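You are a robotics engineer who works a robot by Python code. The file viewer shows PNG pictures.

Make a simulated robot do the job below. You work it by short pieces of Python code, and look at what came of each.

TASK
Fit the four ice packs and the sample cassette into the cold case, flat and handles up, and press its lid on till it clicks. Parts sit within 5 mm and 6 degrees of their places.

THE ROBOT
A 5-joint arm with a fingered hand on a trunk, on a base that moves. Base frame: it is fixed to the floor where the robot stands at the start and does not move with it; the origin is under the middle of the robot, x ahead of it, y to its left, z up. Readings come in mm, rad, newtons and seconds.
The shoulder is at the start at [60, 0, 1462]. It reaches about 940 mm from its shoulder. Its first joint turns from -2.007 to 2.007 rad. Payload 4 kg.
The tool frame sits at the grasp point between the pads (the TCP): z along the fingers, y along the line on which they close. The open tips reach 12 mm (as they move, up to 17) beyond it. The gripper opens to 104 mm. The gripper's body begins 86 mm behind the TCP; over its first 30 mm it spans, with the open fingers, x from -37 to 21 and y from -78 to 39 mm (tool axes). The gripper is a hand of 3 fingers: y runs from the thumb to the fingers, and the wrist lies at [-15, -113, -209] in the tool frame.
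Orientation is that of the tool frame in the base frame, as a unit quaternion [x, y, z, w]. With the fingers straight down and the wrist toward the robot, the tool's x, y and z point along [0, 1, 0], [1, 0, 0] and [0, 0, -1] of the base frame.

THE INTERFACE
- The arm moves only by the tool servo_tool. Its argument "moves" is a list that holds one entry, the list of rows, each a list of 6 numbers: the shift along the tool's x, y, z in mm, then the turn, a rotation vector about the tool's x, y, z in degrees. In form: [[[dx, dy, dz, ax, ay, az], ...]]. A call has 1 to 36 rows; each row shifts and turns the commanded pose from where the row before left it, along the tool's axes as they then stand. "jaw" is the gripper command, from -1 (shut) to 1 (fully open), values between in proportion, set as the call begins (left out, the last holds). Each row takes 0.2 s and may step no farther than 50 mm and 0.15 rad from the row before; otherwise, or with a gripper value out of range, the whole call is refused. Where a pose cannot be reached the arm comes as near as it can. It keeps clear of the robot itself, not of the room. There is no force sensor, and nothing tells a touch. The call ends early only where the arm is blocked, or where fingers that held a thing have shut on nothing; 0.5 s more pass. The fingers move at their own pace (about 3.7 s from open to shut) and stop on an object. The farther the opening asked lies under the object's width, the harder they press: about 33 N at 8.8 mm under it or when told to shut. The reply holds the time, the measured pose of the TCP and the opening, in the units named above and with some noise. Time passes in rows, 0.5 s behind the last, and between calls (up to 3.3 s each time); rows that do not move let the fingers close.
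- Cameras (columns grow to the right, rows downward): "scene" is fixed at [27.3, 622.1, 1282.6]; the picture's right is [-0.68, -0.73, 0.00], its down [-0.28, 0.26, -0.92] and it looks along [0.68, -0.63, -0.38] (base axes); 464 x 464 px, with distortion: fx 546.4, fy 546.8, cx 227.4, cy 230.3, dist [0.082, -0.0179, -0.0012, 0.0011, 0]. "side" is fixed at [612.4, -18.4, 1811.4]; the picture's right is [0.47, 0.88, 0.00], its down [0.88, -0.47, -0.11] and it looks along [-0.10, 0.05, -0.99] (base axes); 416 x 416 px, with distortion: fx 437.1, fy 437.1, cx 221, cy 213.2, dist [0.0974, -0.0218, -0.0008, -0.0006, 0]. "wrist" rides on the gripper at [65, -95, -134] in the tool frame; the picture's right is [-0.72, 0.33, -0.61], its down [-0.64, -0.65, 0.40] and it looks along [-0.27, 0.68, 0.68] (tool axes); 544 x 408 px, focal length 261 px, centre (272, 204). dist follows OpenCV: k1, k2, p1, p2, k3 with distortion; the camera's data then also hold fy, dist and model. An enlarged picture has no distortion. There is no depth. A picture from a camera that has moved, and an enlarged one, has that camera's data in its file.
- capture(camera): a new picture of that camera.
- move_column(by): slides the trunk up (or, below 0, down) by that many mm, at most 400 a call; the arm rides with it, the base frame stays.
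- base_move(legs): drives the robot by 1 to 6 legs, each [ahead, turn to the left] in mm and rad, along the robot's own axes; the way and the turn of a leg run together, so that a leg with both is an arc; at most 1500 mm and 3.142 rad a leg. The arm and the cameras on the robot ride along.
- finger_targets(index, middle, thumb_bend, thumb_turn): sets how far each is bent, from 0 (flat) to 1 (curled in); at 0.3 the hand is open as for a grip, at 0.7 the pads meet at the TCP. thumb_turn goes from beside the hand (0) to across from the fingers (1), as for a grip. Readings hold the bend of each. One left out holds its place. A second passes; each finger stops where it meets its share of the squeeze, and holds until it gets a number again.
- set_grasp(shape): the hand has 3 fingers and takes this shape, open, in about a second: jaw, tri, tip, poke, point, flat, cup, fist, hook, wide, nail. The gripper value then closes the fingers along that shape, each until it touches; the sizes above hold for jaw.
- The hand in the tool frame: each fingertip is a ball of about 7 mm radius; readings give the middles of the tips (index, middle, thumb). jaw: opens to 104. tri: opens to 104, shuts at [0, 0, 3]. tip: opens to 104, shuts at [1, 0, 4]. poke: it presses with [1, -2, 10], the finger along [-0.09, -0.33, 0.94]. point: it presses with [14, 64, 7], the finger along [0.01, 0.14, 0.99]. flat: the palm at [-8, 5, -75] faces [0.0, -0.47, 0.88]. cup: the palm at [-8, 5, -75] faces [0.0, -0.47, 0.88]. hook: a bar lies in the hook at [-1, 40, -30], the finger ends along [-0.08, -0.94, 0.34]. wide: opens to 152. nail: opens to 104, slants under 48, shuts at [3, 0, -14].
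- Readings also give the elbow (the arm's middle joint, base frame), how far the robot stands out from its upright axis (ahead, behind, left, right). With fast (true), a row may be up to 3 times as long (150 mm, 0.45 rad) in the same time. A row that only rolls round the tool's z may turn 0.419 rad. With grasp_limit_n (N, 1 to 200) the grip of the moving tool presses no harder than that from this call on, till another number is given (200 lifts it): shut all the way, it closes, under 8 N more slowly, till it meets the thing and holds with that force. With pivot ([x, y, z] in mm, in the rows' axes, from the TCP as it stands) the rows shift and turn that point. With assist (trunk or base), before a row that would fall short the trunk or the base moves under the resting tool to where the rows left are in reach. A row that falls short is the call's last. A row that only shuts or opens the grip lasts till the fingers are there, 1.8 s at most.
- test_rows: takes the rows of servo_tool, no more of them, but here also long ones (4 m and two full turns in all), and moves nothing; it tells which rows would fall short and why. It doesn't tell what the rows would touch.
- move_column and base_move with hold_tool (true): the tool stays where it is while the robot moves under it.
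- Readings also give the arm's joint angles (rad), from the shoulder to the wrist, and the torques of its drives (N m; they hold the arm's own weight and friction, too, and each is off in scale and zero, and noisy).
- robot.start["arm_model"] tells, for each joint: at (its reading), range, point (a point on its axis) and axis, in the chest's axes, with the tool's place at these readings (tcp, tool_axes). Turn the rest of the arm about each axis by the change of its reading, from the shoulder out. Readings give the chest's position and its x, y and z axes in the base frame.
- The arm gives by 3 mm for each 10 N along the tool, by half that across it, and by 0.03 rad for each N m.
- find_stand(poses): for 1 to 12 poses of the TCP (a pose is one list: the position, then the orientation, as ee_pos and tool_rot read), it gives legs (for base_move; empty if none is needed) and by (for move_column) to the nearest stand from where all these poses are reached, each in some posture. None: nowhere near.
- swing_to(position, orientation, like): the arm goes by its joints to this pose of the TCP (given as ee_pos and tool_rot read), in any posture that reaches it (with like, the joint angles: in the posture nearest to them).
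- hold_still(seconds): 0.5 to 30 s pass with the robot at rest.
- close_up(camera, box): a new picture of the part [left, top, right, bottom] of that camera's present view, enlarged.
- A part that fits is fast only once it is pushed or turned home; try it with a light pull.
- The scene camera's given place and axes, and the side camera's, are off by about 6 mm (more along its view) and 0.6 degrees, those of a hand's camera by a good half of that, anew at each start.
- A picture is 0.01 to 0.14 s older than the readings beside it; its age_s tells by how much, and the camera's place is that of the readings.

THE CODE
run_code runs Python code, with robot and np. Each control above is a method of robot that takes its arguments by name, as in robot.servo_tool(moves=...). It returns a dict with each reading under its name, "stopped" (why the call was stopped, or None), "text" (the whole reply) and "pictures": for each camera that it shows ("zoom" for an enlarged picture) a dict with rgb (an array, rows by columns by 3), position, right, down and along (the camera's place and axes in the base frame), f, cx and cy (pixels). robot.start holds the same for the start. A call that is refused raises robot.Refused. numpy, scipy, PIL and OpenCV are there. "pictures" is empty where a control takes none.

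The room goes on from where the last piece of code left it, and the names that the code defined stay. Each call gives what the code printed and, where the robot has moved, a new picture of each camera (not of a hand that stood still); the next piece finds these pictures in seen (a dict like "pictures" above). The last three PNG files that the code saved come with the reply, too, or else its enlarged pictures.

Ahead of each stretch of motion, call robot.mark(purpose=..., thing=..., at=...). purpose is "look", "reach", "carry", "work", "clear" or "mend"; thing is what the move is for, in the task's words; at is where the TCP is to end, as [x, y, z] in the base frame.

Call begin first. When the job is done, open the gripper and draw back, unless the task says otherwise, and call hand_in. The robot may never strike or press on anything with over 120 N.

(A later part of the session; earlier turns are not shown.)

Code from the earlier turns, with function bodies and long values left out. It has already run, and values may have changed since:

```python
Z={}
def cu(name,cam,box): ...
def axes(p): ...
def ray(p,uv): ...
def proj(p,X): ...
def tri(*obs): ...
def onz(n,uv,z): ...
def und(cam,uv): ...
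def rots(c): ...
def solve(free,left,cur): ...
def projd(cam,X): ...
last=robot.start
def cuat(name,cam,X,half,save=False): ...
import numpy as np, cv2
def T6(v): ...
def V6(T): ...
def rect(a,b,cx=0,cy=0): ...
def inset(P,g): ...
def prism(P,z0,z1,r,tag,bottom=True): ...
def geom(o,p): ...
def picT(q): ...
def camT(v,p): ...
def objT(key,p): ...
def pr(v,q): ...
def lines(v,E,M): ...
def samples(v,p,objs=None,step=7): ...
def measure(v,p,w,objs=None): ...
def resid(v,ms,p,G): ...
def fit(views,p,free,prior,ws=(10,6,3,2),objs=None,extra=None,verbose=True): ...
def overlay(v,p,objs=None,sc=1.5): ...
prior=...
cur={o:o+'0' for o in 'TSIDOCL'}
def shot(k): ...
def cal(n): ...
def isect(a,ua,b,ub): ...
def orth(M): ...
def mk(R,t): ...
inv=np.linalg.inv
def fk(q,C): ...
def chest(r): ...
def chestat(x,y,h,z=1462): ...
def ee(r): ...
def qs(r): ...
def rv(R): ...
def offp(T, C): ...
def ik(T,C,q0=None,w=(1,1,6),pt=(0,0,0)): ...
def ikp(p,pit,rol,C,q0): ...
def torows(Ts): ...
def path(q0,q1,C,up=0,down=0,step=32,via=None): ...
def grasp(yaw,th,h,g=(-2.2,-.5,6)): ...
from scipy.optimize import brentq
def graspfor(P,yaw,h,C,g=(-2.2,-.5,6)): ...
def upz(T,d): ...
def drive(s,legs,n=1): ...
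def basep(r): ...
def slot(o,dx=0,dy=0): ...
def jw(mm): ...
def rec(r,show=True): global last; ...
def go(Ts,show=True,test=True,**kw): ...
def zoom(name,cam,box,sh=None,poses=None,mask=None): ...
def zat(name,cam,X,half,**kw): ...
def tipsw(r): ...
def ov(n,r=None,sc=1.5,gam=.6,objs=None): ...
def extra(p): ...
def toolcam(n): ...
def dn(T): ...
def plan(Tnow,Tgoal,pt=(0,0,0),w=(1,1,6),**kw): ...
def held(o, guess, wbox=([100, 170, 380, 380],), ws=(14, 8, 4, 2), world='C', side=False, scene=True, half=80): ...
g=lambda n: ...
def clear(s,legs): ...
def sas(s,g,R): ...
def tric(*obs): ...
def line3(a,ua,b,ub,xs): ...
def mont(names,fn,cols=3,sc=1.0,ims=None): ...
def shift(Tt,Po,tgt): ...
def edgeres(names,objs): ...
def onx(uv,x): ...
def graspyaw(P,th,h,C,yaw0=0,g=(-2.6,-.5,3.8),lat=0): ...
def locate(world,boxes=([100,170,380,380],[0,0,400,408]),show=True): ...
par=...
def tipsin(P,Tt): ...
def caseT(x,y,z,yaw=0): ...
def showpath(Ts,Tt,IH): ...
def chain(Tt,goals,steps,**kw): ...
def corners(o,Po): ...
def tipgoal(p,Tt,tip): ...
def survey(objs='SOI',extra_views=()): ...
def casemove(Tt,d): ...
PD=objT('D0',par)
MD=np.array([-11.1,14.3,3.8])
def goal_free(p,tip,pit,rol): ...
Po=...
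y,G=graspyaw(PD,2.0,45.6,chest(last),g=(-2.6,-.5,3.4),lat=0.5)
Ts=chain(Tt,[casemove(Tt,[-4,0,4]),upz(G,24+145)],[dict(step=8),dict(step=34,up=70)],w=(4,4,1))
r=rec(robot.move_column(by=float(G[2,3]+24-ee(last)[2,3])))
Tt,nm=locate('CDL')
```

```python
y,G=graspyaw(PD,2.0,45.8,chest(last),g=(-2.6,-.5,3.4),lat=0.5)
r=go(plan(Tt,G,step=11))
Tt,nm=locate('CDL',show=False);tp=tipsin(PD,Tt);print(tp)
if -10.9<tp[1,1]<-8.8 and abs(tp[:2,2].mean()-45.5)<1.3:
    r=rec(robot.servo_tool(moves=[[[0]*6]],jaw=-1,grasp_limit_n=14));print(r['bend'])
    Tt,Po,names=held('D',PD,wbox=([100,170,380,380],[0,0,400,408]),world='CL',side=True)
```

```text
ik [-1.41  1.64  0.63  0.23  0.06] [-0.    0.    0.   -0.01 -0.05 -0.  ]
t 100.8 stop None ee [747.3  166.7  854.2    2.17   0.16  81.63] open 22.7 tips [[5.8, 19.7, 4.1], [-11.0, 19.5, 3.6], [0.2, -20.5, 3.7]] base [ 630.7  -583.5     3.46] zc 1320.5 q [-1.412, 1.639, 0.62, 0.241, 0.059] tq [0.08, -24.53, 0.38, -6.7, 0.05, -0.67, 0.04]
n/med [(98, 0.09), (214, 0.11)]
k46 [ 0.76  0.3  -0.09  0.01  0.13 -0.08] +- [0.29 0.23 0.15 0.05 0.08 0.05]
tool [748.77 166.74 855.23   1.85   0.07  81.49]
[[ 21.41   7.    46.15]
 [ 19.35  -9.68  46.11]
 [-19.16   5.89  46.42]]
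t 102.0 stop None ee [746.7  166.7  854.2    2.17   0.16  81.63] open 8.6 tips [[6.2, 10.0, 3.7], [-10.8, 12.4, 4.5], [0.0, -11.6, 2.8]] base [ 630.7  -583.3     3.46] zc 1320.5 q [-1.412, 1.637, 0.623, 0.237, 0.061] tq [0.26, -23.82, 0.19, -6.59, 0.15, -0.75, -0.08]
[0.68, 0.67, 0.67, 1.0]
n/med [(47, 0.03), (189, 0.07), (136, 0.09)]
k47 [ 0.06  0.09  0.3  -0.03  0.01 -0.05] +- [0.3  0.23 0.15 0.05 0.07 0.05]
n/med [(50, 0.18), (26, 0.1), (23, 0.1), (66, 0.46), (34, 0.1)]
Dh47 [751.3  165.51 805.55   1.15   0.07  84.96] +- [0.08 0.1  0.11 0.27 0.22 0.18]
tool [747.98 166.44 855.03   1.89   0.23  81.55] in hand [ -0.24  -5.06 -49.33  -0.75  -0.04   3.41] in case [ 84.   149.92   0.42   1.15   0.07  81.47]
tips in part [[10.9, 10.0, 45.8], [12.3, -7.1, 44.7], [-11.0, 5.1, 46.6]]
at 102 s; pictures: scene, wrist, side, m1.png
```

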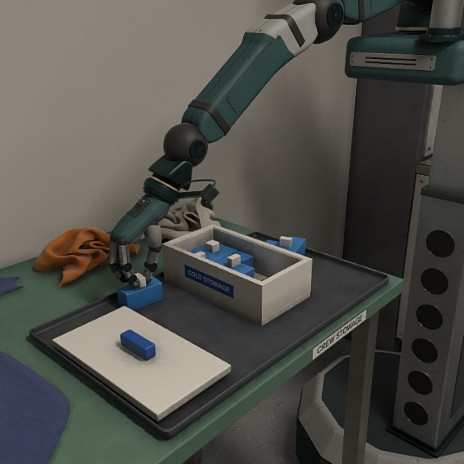

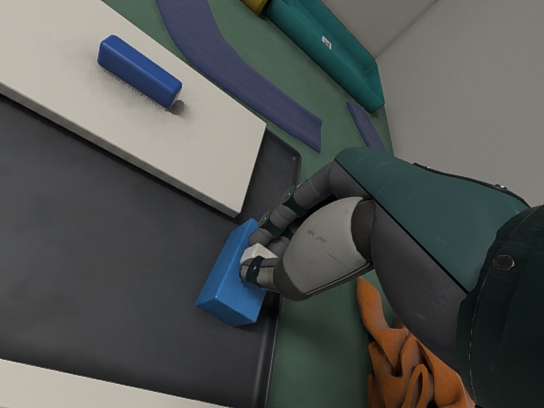

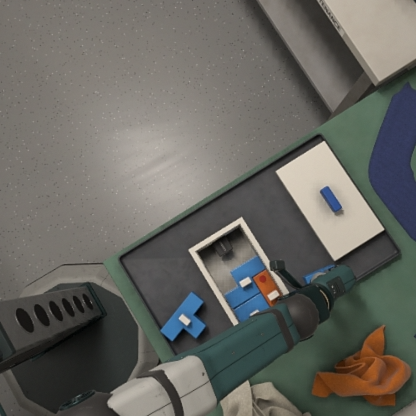

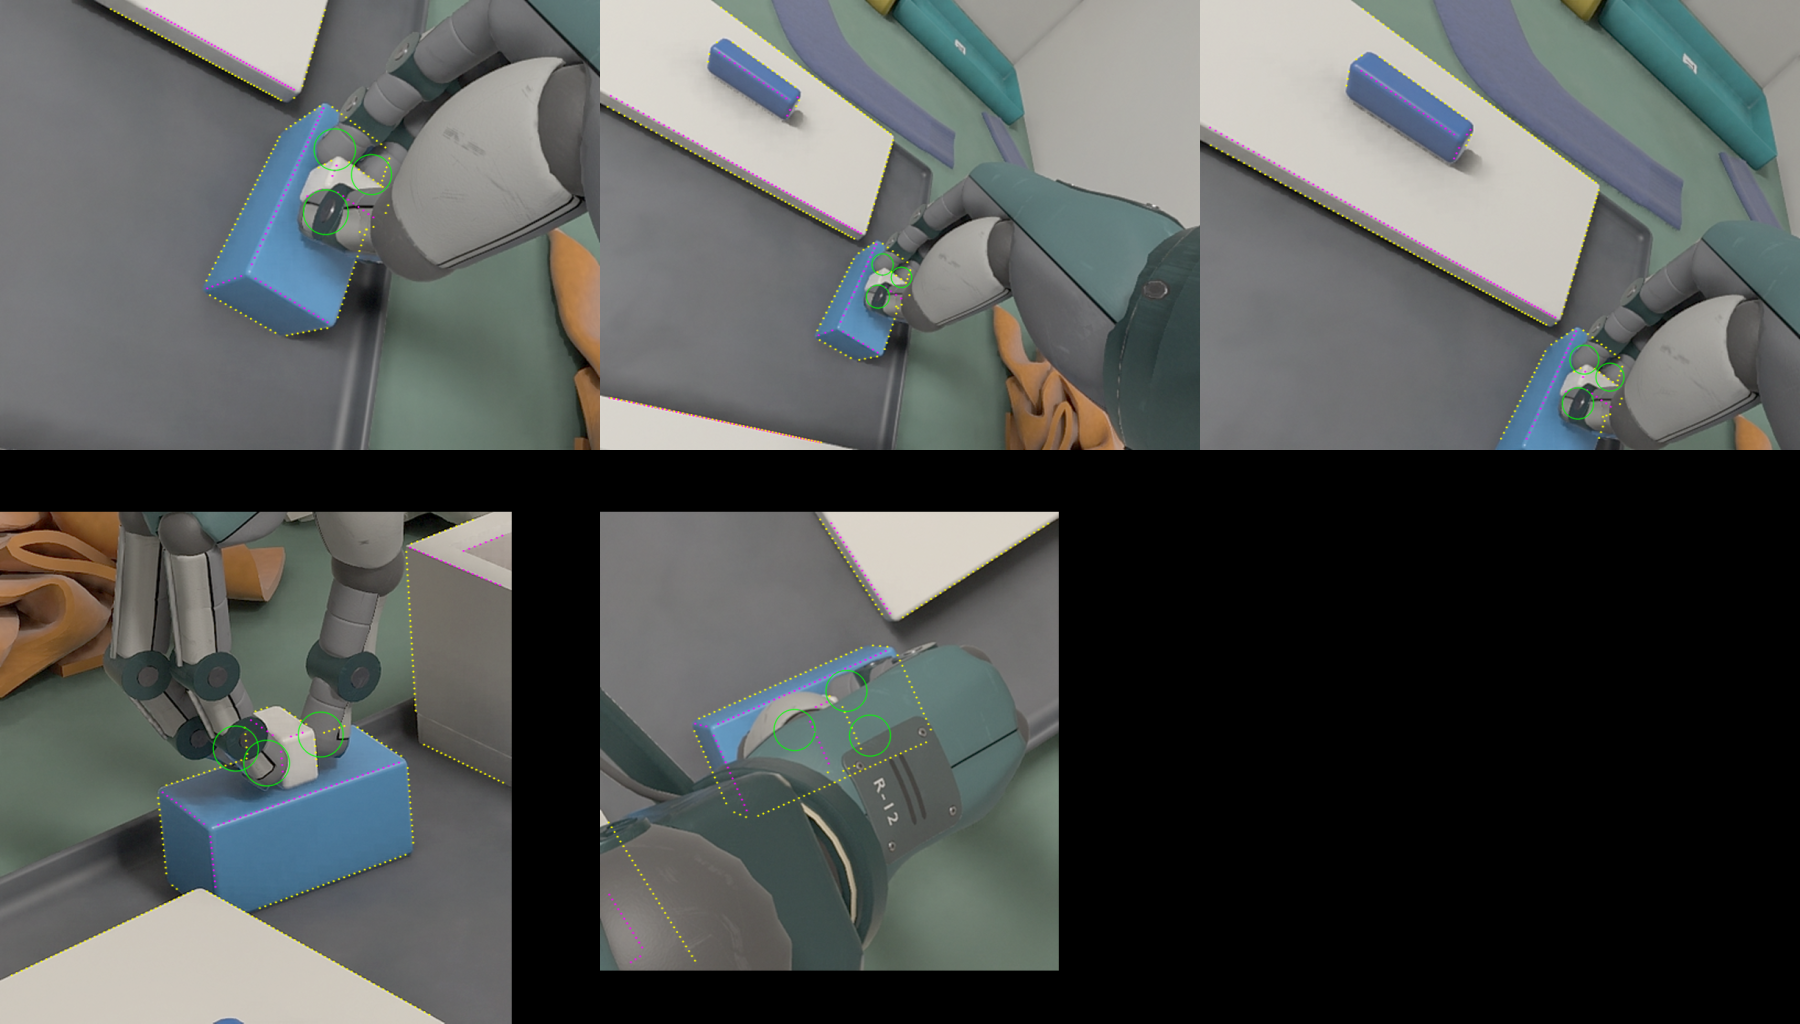

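```python
IH=inv(Tt)@Po;Gp=slot('D',.8,-.2)@inv(IH)
robot.mark(purpose='carry',thing='small ice pack',at=Gp[:3,3].round().tolist())
yb=brentq(lambda y:offp(Gp,chestat(95,y,-85)),-600,600);ST=(95,yb,-85)
qh,e=ik(upz(Gp,84),chestat(*ST,z=1320.5),pt=IH[:3,3]);print(ST,qh,e)
legs=sas(basep(last),ST,390);print(legs,clear(basep(last),legs))
print([fk(qh,chestat(*s))[:2,3].round().tolist() for s in drive(basep(last),legs,3)])
Ts=path(qs(last),qh,chest(last),up=110,step=30);showpath(Ts,Tt,IH);print(robot.test_rows(moves=[torows(Ts)])['text'])
```

```text
(95, 81.01602629324054, -85) [-1.5   0.9   2.06 -0.46  0.02] [ 0. -0. -0.  0.  0.  0.]
[[-96.29930401127973, 0.0], [-602.1074568889863, -1.543865274074324], [-316.02572785617747, 0.0]] {'leg': np.float64(368.0), 'backleg': np.float64(561.0), 'wall': np.float64(514.0), 'rack': np.float64(460.0), 'bench': np.float64(368.0)}
[[647.0, -78.0], [615.0, -80.0], [583.0, -82.0], [632.0, -132.0], [649.0, -200.0], [631.0, -268.0], [622.0, -163.0], [613.0, -58.0], [604.0, 47.0]]
[[83.8, 150.0, 0.4], [83.8, 150.0, 8.2], [83.7, 149.6, 23.1], [82.6, 146.4, 44.8], [78.0, 133.1, 68.6], [70.4, 110.9, 83.1], [61.7, 85.7, 91.0], [52.8, 59.8, 95.3], [43.8, 33.7, 97.5], [34.8, 7.5, 98.5], [25.8, -18.7, 98.5], [16.7, -44.9, 97.8], [9.6, -65.6, 96.9], [4.8, -79.5, 96.2], [2.3, -86.7, 95.7]]
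every row is in reach
fingertips at the last pose, as now bent (base frame): [[672.0, -65.0, 945.0], [690.0, -63.0, 945.0], [678.0, -87.0, 946.0]]
at 102 s; pictures: scene, wrist, side
```

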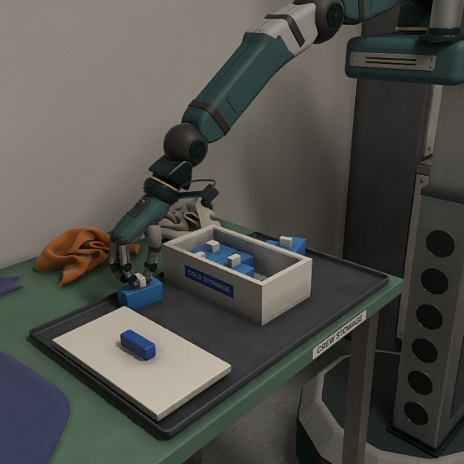

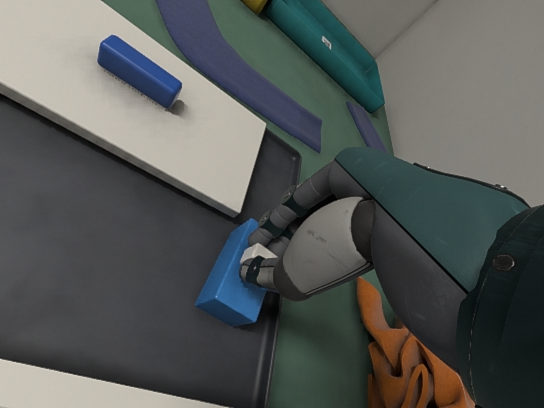

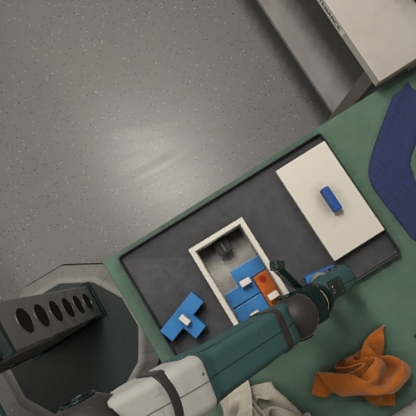

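```python
r=go(path(qs(last),qh,chest(last),up=125,step=30))
assert r['opening']>5 and abs(ee(last)[2,3]-Gp[2,3]-84)<5
r=rec(robot.base_move(legs=legs[:2]))
Tt,Po,names=held('D',ee(last)@IH,wbox=([100,170,380,380],[0,0,400,408]),world='CT',side=True,ws=(20,14,8,4,2));IH=inv(Tt)@Po
Gp=slot('D',.8,-.2)@inv(IH)
d=brentq(lambda d:offp(Gp,chestat(*drive(basep(last),[[d,0]])[-1])),-800,300);print(d,drive(basep(last),[[d,0]]),clear(basep(last),[[d,0]]))
def survey2(objs):
    zat('cA','scene',(700,10,870),80);zat('cB','scene',(610,10,850),100);zat('sB','side',(720,15,870),95);zat('sA','side',(625,10,870),90);vs=[Z[n] for n in ['cA','cB','sB','sA']]
    par.update(fit(vs,par,[cur['C']],prior,ws=(8,4,2),objs='C'));par.update(fit(vs,par,[o+'in' for o in objs],prior,ws=(5,3,2),objs=objs))
    for o in objs:corners(o,objT(o+'in',par));print('  offset',V6(inv(slot(o))@objT(o+'in',par))[[0,1,5]])
    mont(None,'m2.png',2,ims=[ov('sA',sc=2),ov('sB',sc=2)])
survey2('S')
```

```text
t 105.3 stop None ee [678.8  -75.4  949.3    0.92   0.01  88.28] open 8.5 tips [[6.2, 10.0, 3.7], [-10.8, 12.4, 4.5], [0.0, -11.6, 2.8]] base [ 630.8  -583.3     3.45] zc 1320.5 q [-1.503, 0.904, 2.058, -0.468, 0.026] tq [-0.4, -18.41, -0.27, -2.86, 0.1, -0.77, 0.06]
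t 110.6 stop None ee [ 628.5  -263.8   949.7     0.81   -0.01    0.81] open 8.5 tips [[6.2, 10.0, 3.7], [-10.8, 12.4, 4.5], [0.0, -11.6, 2.8]] base [ 120.4  -237.4   -84.16] zc 1319.9 q [-1.501, 0.904, 2.058, -0.466, 0.026] tq [-0.48, -17.95, -0.12, -2.84, 0.08, -0.69, -0.02]
n/med [(35, 0.23), (147, 0.1), (199, 0.15)]
k48 [ 0.13  1.11  0.24 -0.07  0.01 -0.11] +- [0.36 0.34 0.28 0.06 0.07 0.06]
n/med [(50, 0.21), (26, 0.11), (23, 0.22), (72, 0.11), (41, 0.25)]
Dh48 [ 628.19 -268.22  900.27   -0.27    0.51    4.17] +- [0.11 0.08 0.1  0.34 0.21 0.2 ]
tool [ 628.9  -263.58  949.88    0.79    0.18    0.58] in hand [ -0.6   -5.31 -49.54  -1.06   0.38   3.58] in case [ -65.29 -275.51   95.13   -0.27    0.51    0.68]
tips in part [[11.0, 10.0, 46.1], [12.3, -7.1, 45.0], [-11.0, 5.1, 46.8]]
-317.2227121594244 [[ 88.14  78.18 -84.16]] {'leg': np.float64(384.0), 'backleg': np.float64(902.0), 'wall': np.float64(988.0), 'rack': np.float64(828.0), 'bench': np.float64(370.0)}
n/med [(215, 0.07), (282, 0.06), (236, 0.04), (239, 0.06)]
C1 [676.56  10.76   3.48] +- [0.04 0.02 0.02]
n/med [(65, 0.13), (43, 0.07), (53, 0.42), (46, 0.35)]
Sin [ 677.33   11.62 -177.25] +- [0.07 0.09 0.16]
S corners in case [[0.8, 54.1, 12.2], [-33.6, 54.6, 12.2], [-34.5, -15.8, 12.2], [1.4, -16.3, 12.2], [0.9, -52.3, 12.2], [35.3, -52.7, 12.2], [36.2, 17.7, 12.2], [0.3, 18.2, 12.2]]
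  offset [  0.82   0.81 179.27]
at 111 s; pictures: scene, wrist, side, m1.png, m2.png
```

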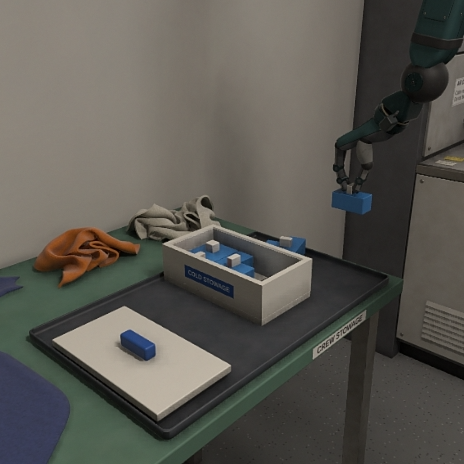

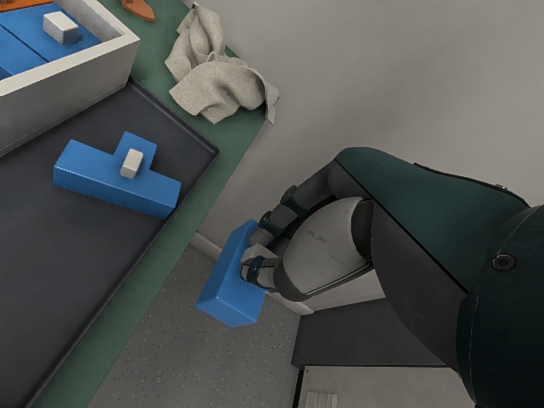

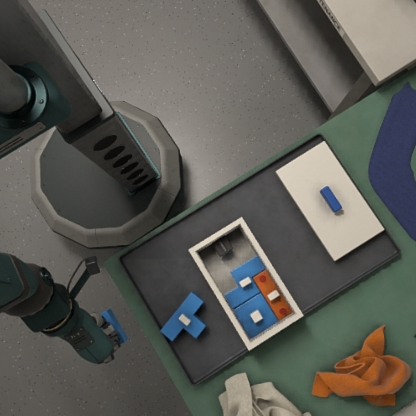

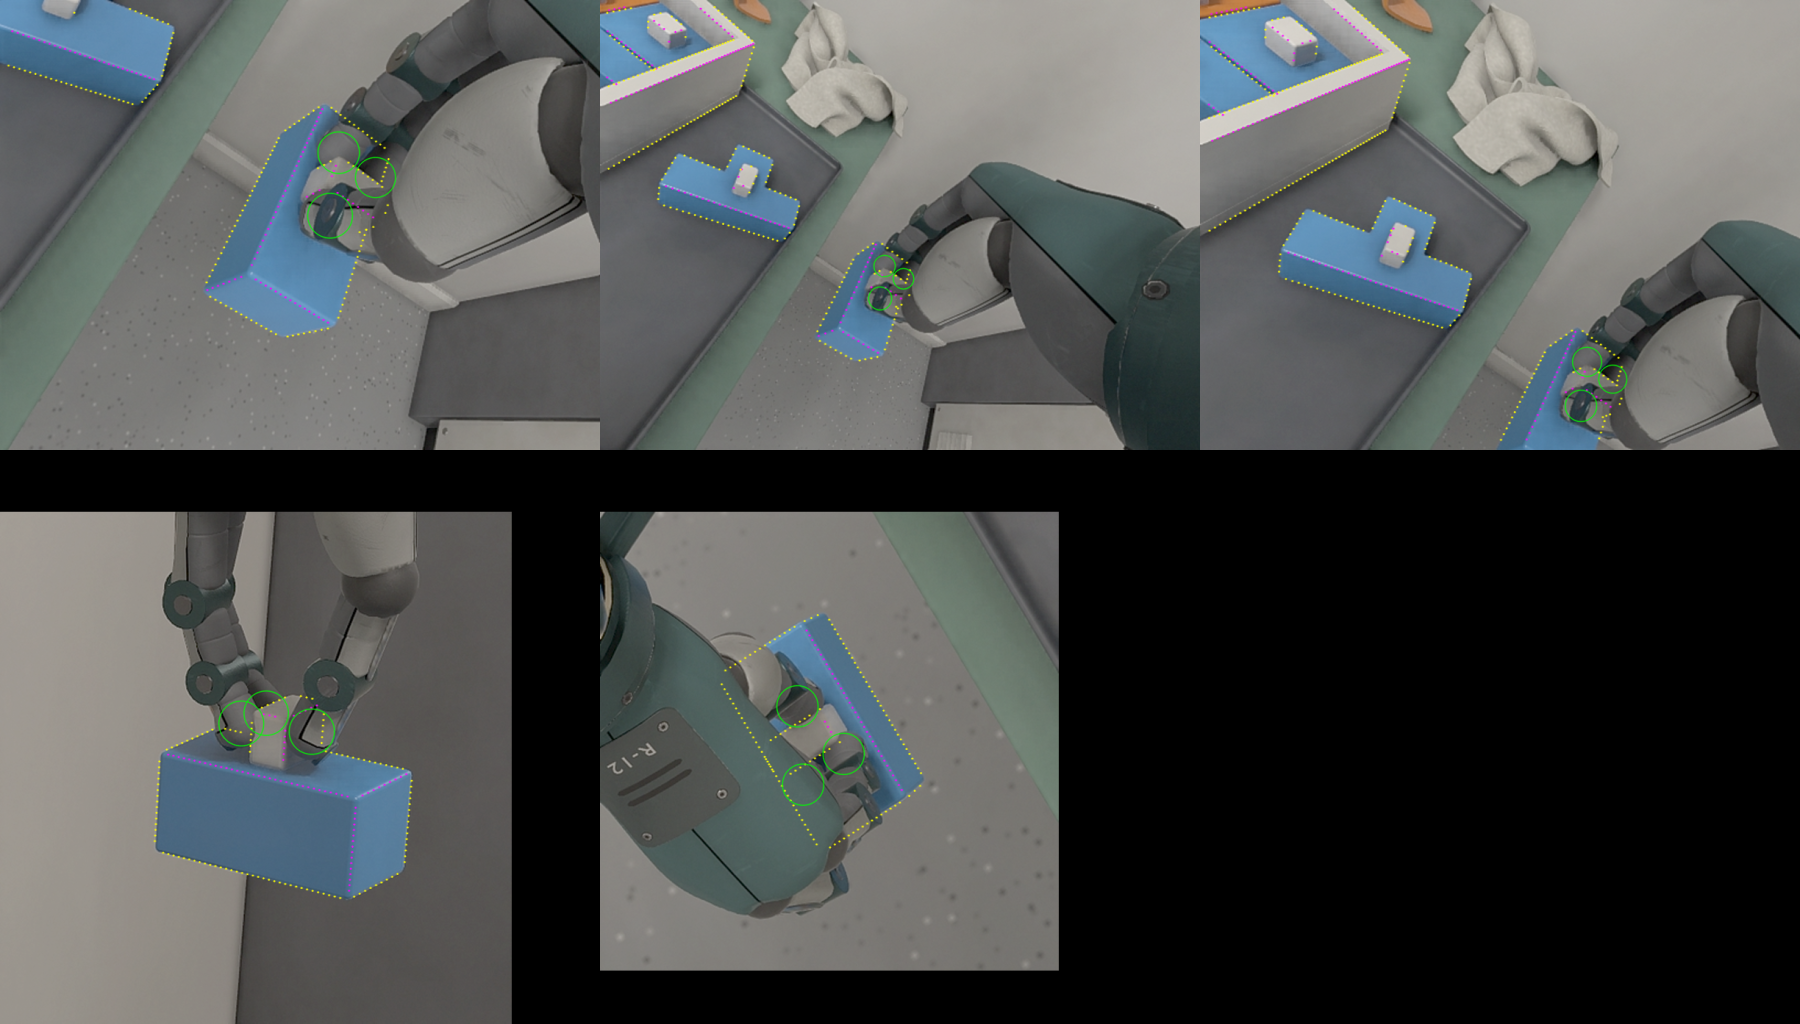

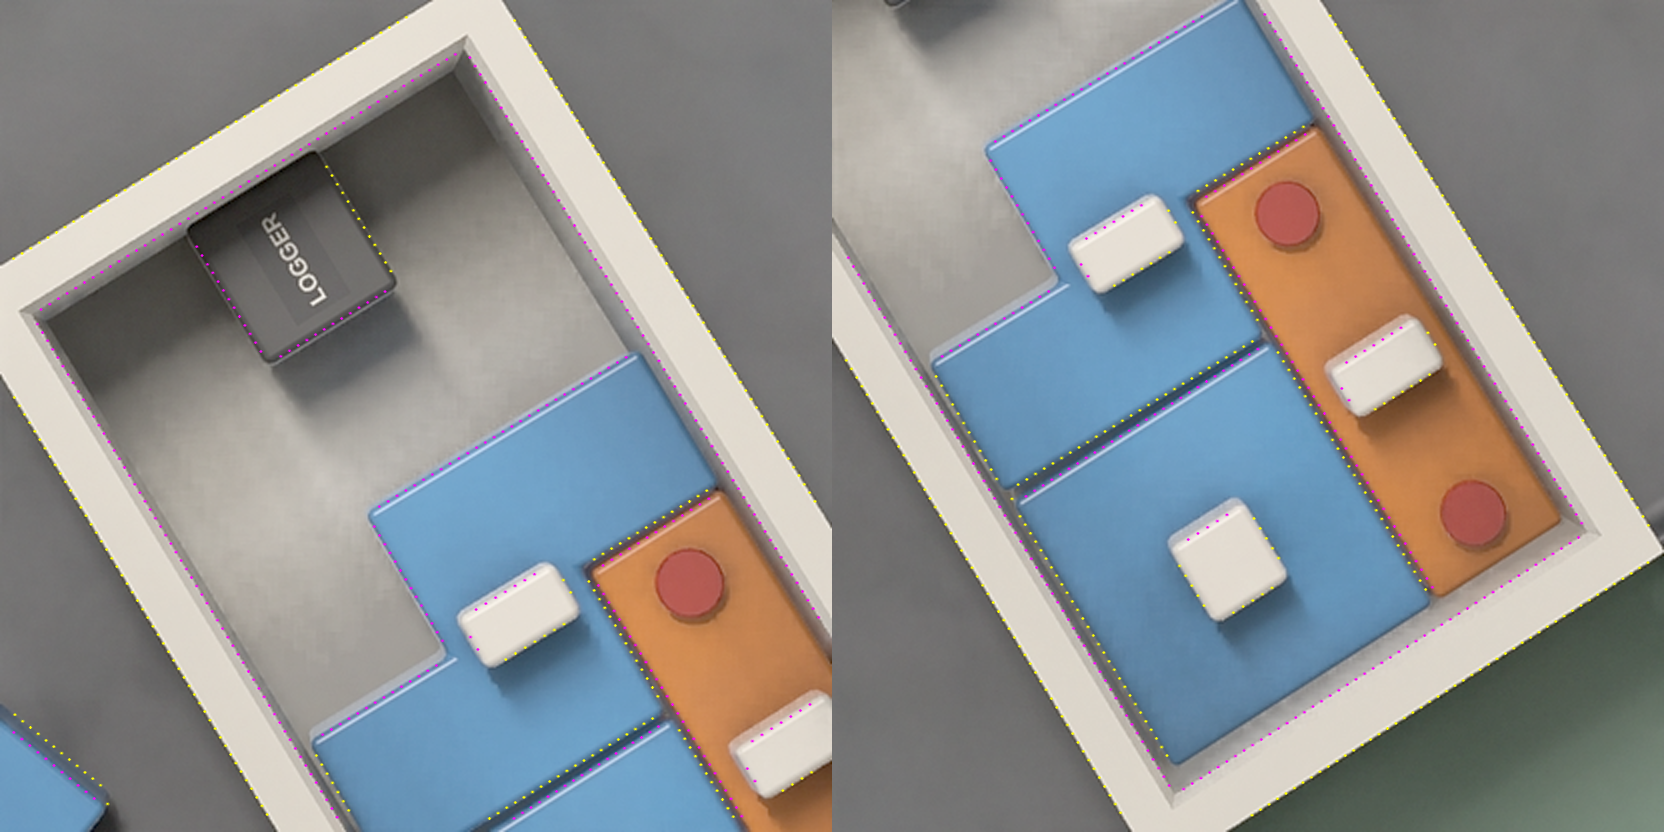

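```python
r=rec(robot.base_move(legs=[[d+2,0]]));print(offp(Gp,chest(last)))
WB=([100,170,380,380],[0,0,420,408])
Tt,Po,names=held('D',ee(last)@IH,wbox=WB,world='CSI',ws=(14,8,4,2));IH=inv(Tt)@Po
Ts=plan(Tt,caseT(-71.0,35.6,77)@inv(IH),pt=IH[:3,3],w=(1,4,8),step=10,down=8);showpath(Ts,Tt,IH)
r=go(Ts)
Tt,Po,names=held('D',ee(last)@IH,wbox=WB,world='CSI',ws=(14,8,4,2));IH=inv(Tt)@Po;corners('D',Po)
```

```text
t 113.1 stop None ee [598.1   55.   949.8    0.81  -0.     0.65] open 8.5 tips [[6.2, 10.0, 3.7], [-10.8, 12.4, 4.5], [0.0, -11.6, 2.8]] base [ 88.3   83.2  -84.19] zc 1320.3 q [-1.501, 0.904, 2.058, -0.466, 0.026] tq [0.96, -17.81, -0.27, -3.36, 0.1, -0.73, -0.05]
5.015182273373009
n/med [(233, 0.14), (156, 0.12), (100, 0.13)]
k49 [-0.09  0.39  0.98  0.    0.23 -0.06] +- [0.28 0.26 0.21 0.05 0.05 0.05]
n/med [(51, 0.34), (26, 0.18), (23, 0.18), (68, 0.55)]
Dh49 [596.98  51.01 900.47   0.14   0.64   3.49] +- [0.17 0.14 0.16 0.45 0.29 0.28]
tool [597.9   55.07 949.18   0.61  -0.14   0.59] in hand [ -1.09  -4.56 -48.67  -0.46   0.81   2.88] in case [-77.    45.01  95.33   0.14   0.64   0.01]
tips in part [[11.0, 9.8, 45.2], [12.5, -7.3, 44.3], [-10.9, 4.7, 45.8]]
ik [-1.49  0.96  2.02 -0.5   0.01] [-0.    0.   -0.   -0.56 -0.   -0.01]
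[[-77.1, 45.2, 95.3], [-74.5, 41.2, 90.6], [-71.7, 36.7, 83.4], [-71.1, 35.8, 77.0]]
t 114.0 stop None ee [605.    46.8  930.7    0.32  -0.49   0.57] open 8.5 tips [[6.2, 10.0, 3.7], [-10.8, 12.4, 4.5], [0.0, -11.6, 2.8]] base [ 88.8   82.4  -84.18] zc 1321.0 q [-1.489, 0.965, 2.012, -0.49, 0.01] tq [-0.02, -19.06, -0.26, -2.88, 0.09, -0.82, -0.08]
n/med [(225, 0.16), (176, 0.14), (120, 0.14)]
k50 [-0.34  0.84  0.3   0.11  0.22 -0.05] +- [0.27 0.24 0.17 0.05 0.05 0.05]
n/med [(50, 0.14), (26, 0.09), (23, 0.05), (70, 0.26)]
Dh50 [604.82  42.19 881.89  -0.89   0.16   4.12] +- [0.14 0.12 0.15 0.41 0.27 0.22]
tool [605.25  47.15 930.65   0.08  -0.53   0.56] in hand [ -0.93  -5.03 -48.75  -0.94   0.69   3.55] in case [-69.71  35.73  76.75  -0.89   0.16   0.64]
tips in part [[11.1, 9.8, 45.4], [12.4, -7.3, 44.3], [-10.9, 4.9, 45.9]]
D corners in case [[-104.7, 18.1, 77.1], [-34.3, 18.9, 76.9], [-34.7, 53.3, 76.4], [-105.1, 52.6, 76.6]]
at 114 s; pictures: scene, wrist, side, m1.png
```

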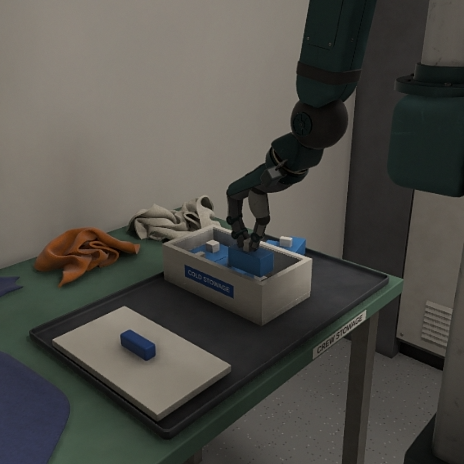

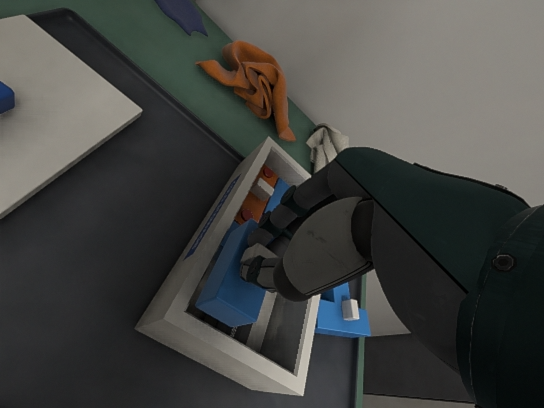

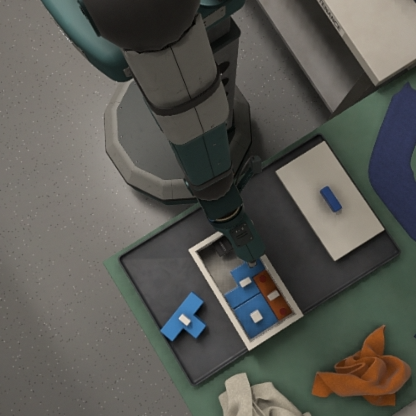

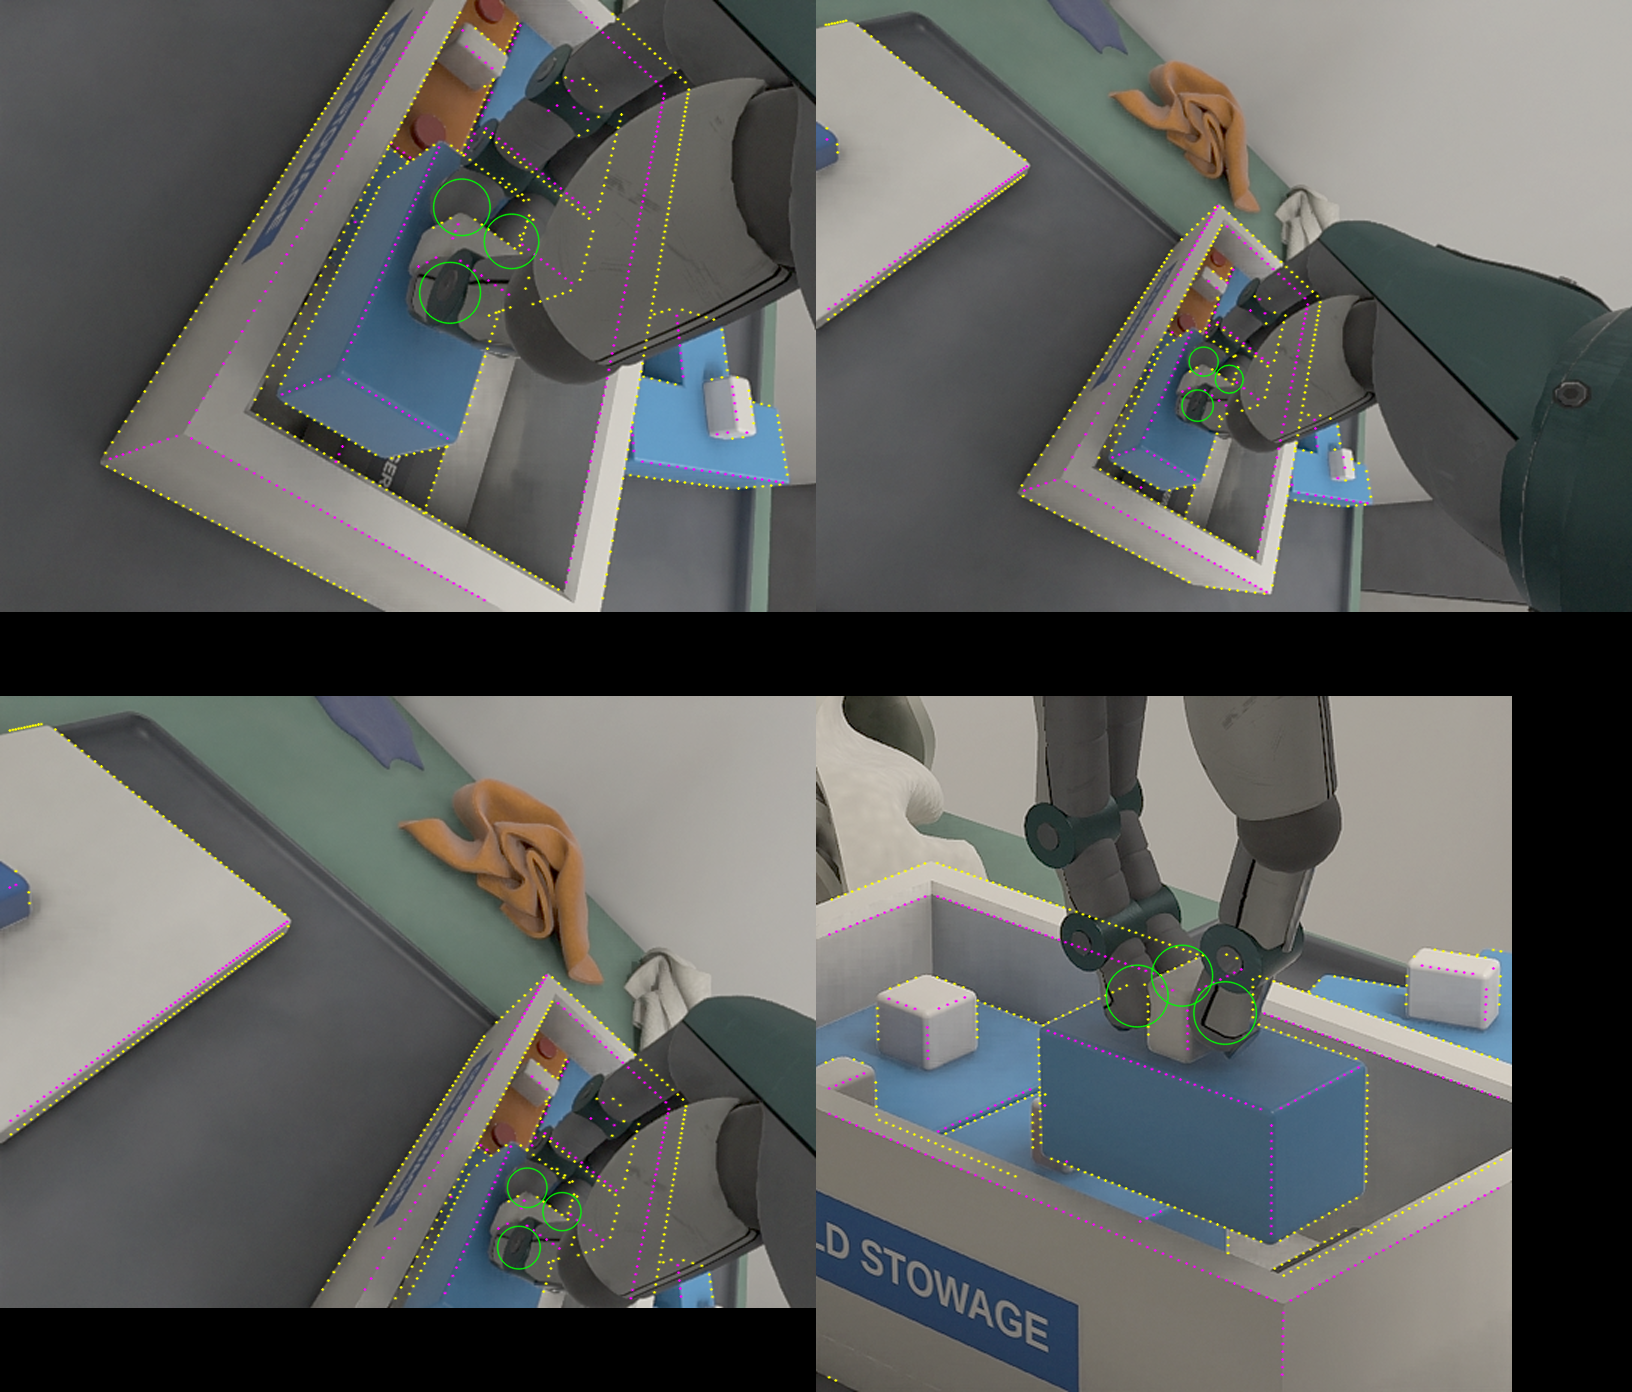

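```python
Gp=caseT(-71.2,35.8,12.2)@inv(IH);o=offp(Gp,chest(last));print(o)
r=rec(robot.base_move(legs=[[float(o+1),0]]));print(offp(Gp,chest(last)))
Tt,nm=locate('CSI',boxes=WB,show=False)
Ts=chain(Tt,[caseT(-71.0,35.3,76)@inv(IH),caseT(-71.2,35.6,51)@inv(IH)],[dict(step=9),dict(step=10)],pt=IH[:3,3],w=(1,4,8));showpath(Ts,Tt,IH)
r=go(Ts)
Tt,Po,names=held('D',ee(last)@IH,wbox=WB,world='CSI',ws=(10,6,4,2));corners('D',Po);corners('D',Tt@IH)
```

```text
3.0989696944262537
t 115.0 stop None ee [605.3   43.   929.3    0.32  -0.49   0.57] open 8.5 tips [[6.2, 10.0, 3.7], [-10.8, 12.4, 4.5], [0.0, -11.6, 2.8]] base [ 88.4   78.3  -84.16] zc 1319.8 q [-1.487, 0.965, 2.012, -0.492, 0.009] tq [-0.72, -18.26, -0.06, -3.25, 0.06, -0.72, -0.03]
-0.9903550803247327
n/med [(230, 0.17), (184, 0.13)]
k51 [-0.45  1.11 -0.16 -0.03  0.15 -0.06] +- [0.27 0.24 0.2  0.05 0.05 0.05]
tool [605.38  42.13 930.22   0.08  -0.61   0.55]
ik [-1.49  0.97  2.02 -0.5   0.03] [-0.    0.    0.   -0.15 -0.   -0.  ]
ik [-1.49  1.04  1.98 -0.53  0.03] [-0.    0.    0.   -0.13 -0.   -0.  ]
[[-69.8, 30.9, 76.3], [-71.0, 35.5, 76.0], [-71.0, 35.6, 71.3], [-71.1, 35.7, 63.5], [-71.1, 35.8, 55.7], [-71.2, 35.8, 51.0]]
t 116.5 stop None ee [602.6   47.5  904.6    1.05  -0.57   0.16] open 8.5 tips [[6.2, 10.0, 3.7], [-10.8, 12.4, 4.5], [0.0, -11.6, 2.8]] base [ 88.3   78.8  -84.19] zc 1319.8 q [-1.492, 1.04, 1.976, -0.529, 0.028] tq [0.32, -18.61, 0.18, -3.36, 0.04, -0.69, -0.08]
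n/med [(229, 0.16), (182, 0.12), (121, 0.13)]
k52 [-0.07  0.06  1.05  0.11  0.23 -0.18] +- [0.23 0.2  0.15 0.05 0.05 0.04]
n/med [(11, 0.27), (6, 0.15), (6, 0.13), (28, 0.21)]
Dh52 [602.5   41.79 856.15  -0.33   0.2    3.34] +- [0.69 0.8  0.44 0.99 0.51 0.77]
tool [603.34  45.99 904.7    0.72  -0.64   0.04] in hand [ -1.38  -4.81 -48.48  -1.01   0.88   3.29] in case [-72.05  35.47  51.01  -0.33   0.2   -0.14]
tips in part [[11.3, 9.5, 45.1], [12.7, -7.5, 44.1], [-10.6, 4.6, 45.6]]
D corners in case [[-107.3, 18.3, 51.2], [-36.9, 18.2, 51.0], [-36.8, 52.6, 50.8], [-107.2, 52.8, 51.0]]
D corners in case [[-106.8, 17.9, 50.8], [-36.4, 18.1, 50.8], [-36.4, 52.5, 50.7], [-106.8, 52.4, 50.7]]
at 116 s; pictures: scene, wrist, side, m1.png
```

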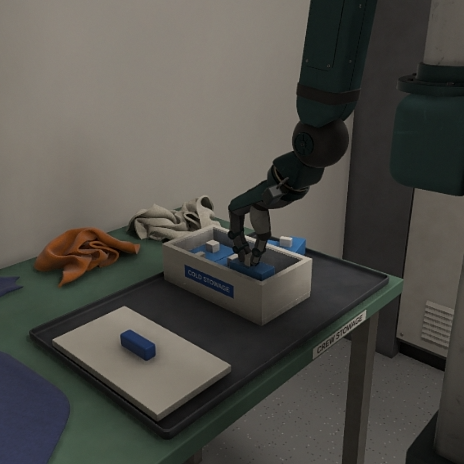

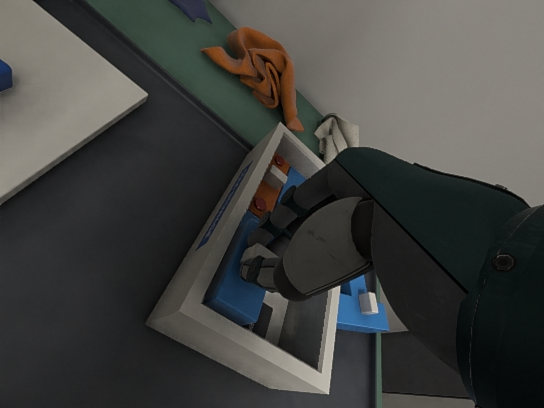

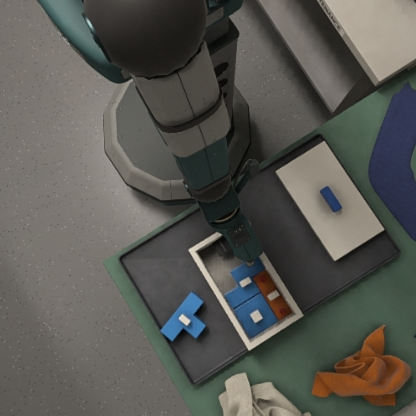

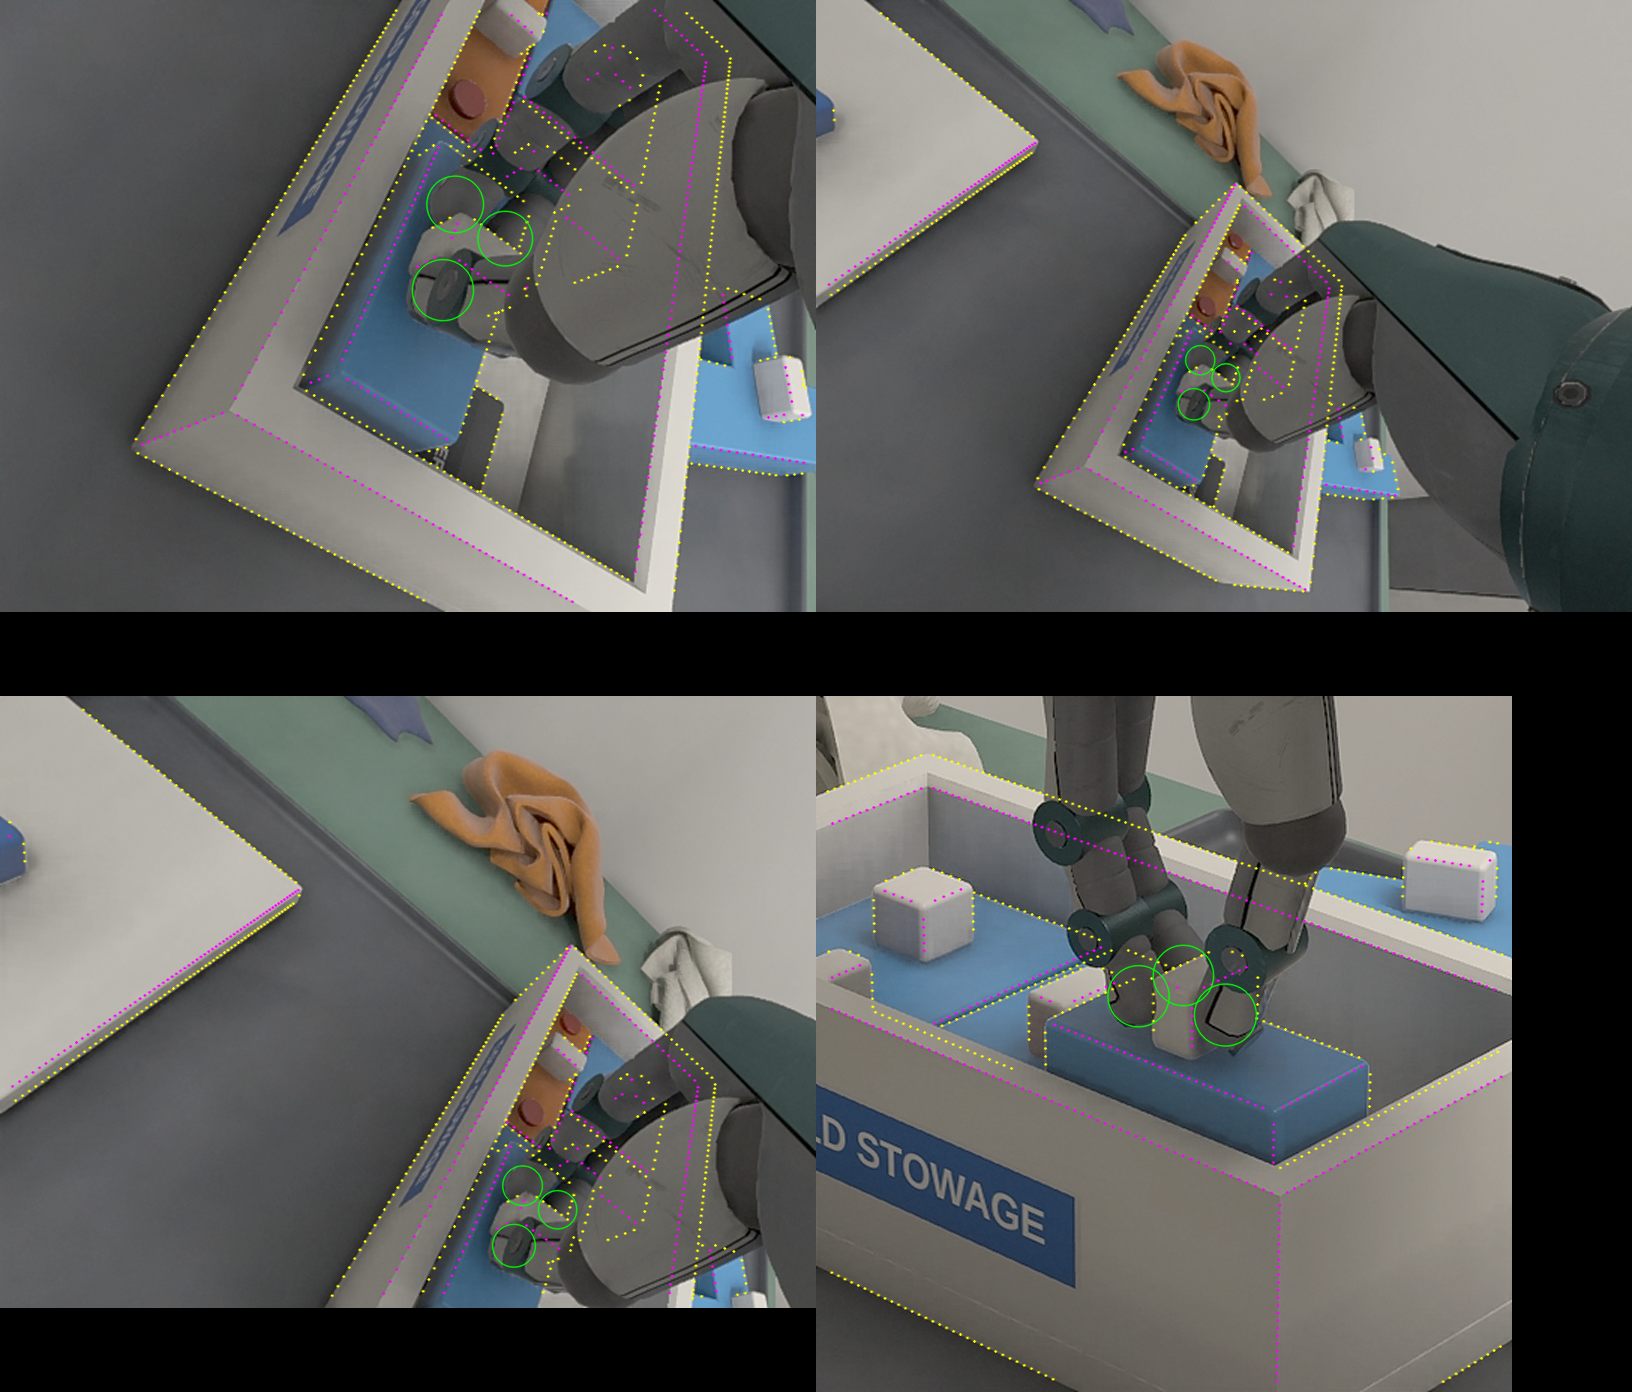

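```python
r=go(chain(Tt,[casemove(Tt,[.6,.55,-4]),casemove(Tt,[.6,.55,-25])],[dict(step=6),dict(step=7)],pt=IH[:3,3],w=(1,4,8)))
Tt,Po,names=held('D',ee(last)@IH,wbox=WB,world='CSI',ws=(10,6,4,2));corners('D',Po);corners('D',Tt@IH)
```

```text
ik [-1.49  1.05  1.97 -0.53  0.03] [ 0.   -0.    0.    0.04  0.    0.  ]
ik [-1.49  1.11  1.93 -0.55  0.03] [ 0.   -0.    0.    0.04  0.    0.  ]
t 117.8 stop None ee [603.    47.9  880.8    1.05  -0.57   0.16] open 8.5 tips [[6.2, 10.0, 3.7], [-10.8, 12.4, 4.5], [0.0, -11.6, 2.8]] base [ 88.4   78.7  -84.18] zc 1319.8 q [-1.496, 1.112, 1.93, -0.555, 0.03] tq [0.36, -19.03, 0.08, -2.14, 0.11, -0.85, -0.04]
n/med [(198, 0.21), (194, 0.17), (128, 0.13)]
k53 [-0.53  1.51  0.    0.09  0.18 -0.03] +- [0.21 0.18 0.15 0.05 0.05 0.04]
n/med [(7, 0.07), (3, 0.08), (4, 0.03), (10, 0.12)]
Dh53 [603.38  43.96 831.03   1.32  -0.1    5.03] +- [2.1  1.43 0.58 1.65 2.41 2.14]
tool [603.8   47.24 880.04   0.83  -0.54   0.05] in hand [ -0.89  -3.99 -48.95   0.54   0.51   4.97] in case [-71.03  37.57  25.89   1.32  -0.1    1.55]
tips in part [[11.3, 9.6, 45.3], [12.3, -7.5, 44.6], [-10.7, 5.3, 46.0]]
D corners in case [[-105.8, 19.4, 25.4], [-35.4, 21.3, 25.6], [-36.3, 55.7, 26.4], [-106.7, 53.8, 26.2]]
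D corners in case [[-106.3, 19.2, 26.2], [-35.9, 19.4, 26.1], [-36.0, 53.9, 26.0], [-106.4, 53.7, 26.1]]
at 118 s; pictures: scene, wrist, side, m1.png
```

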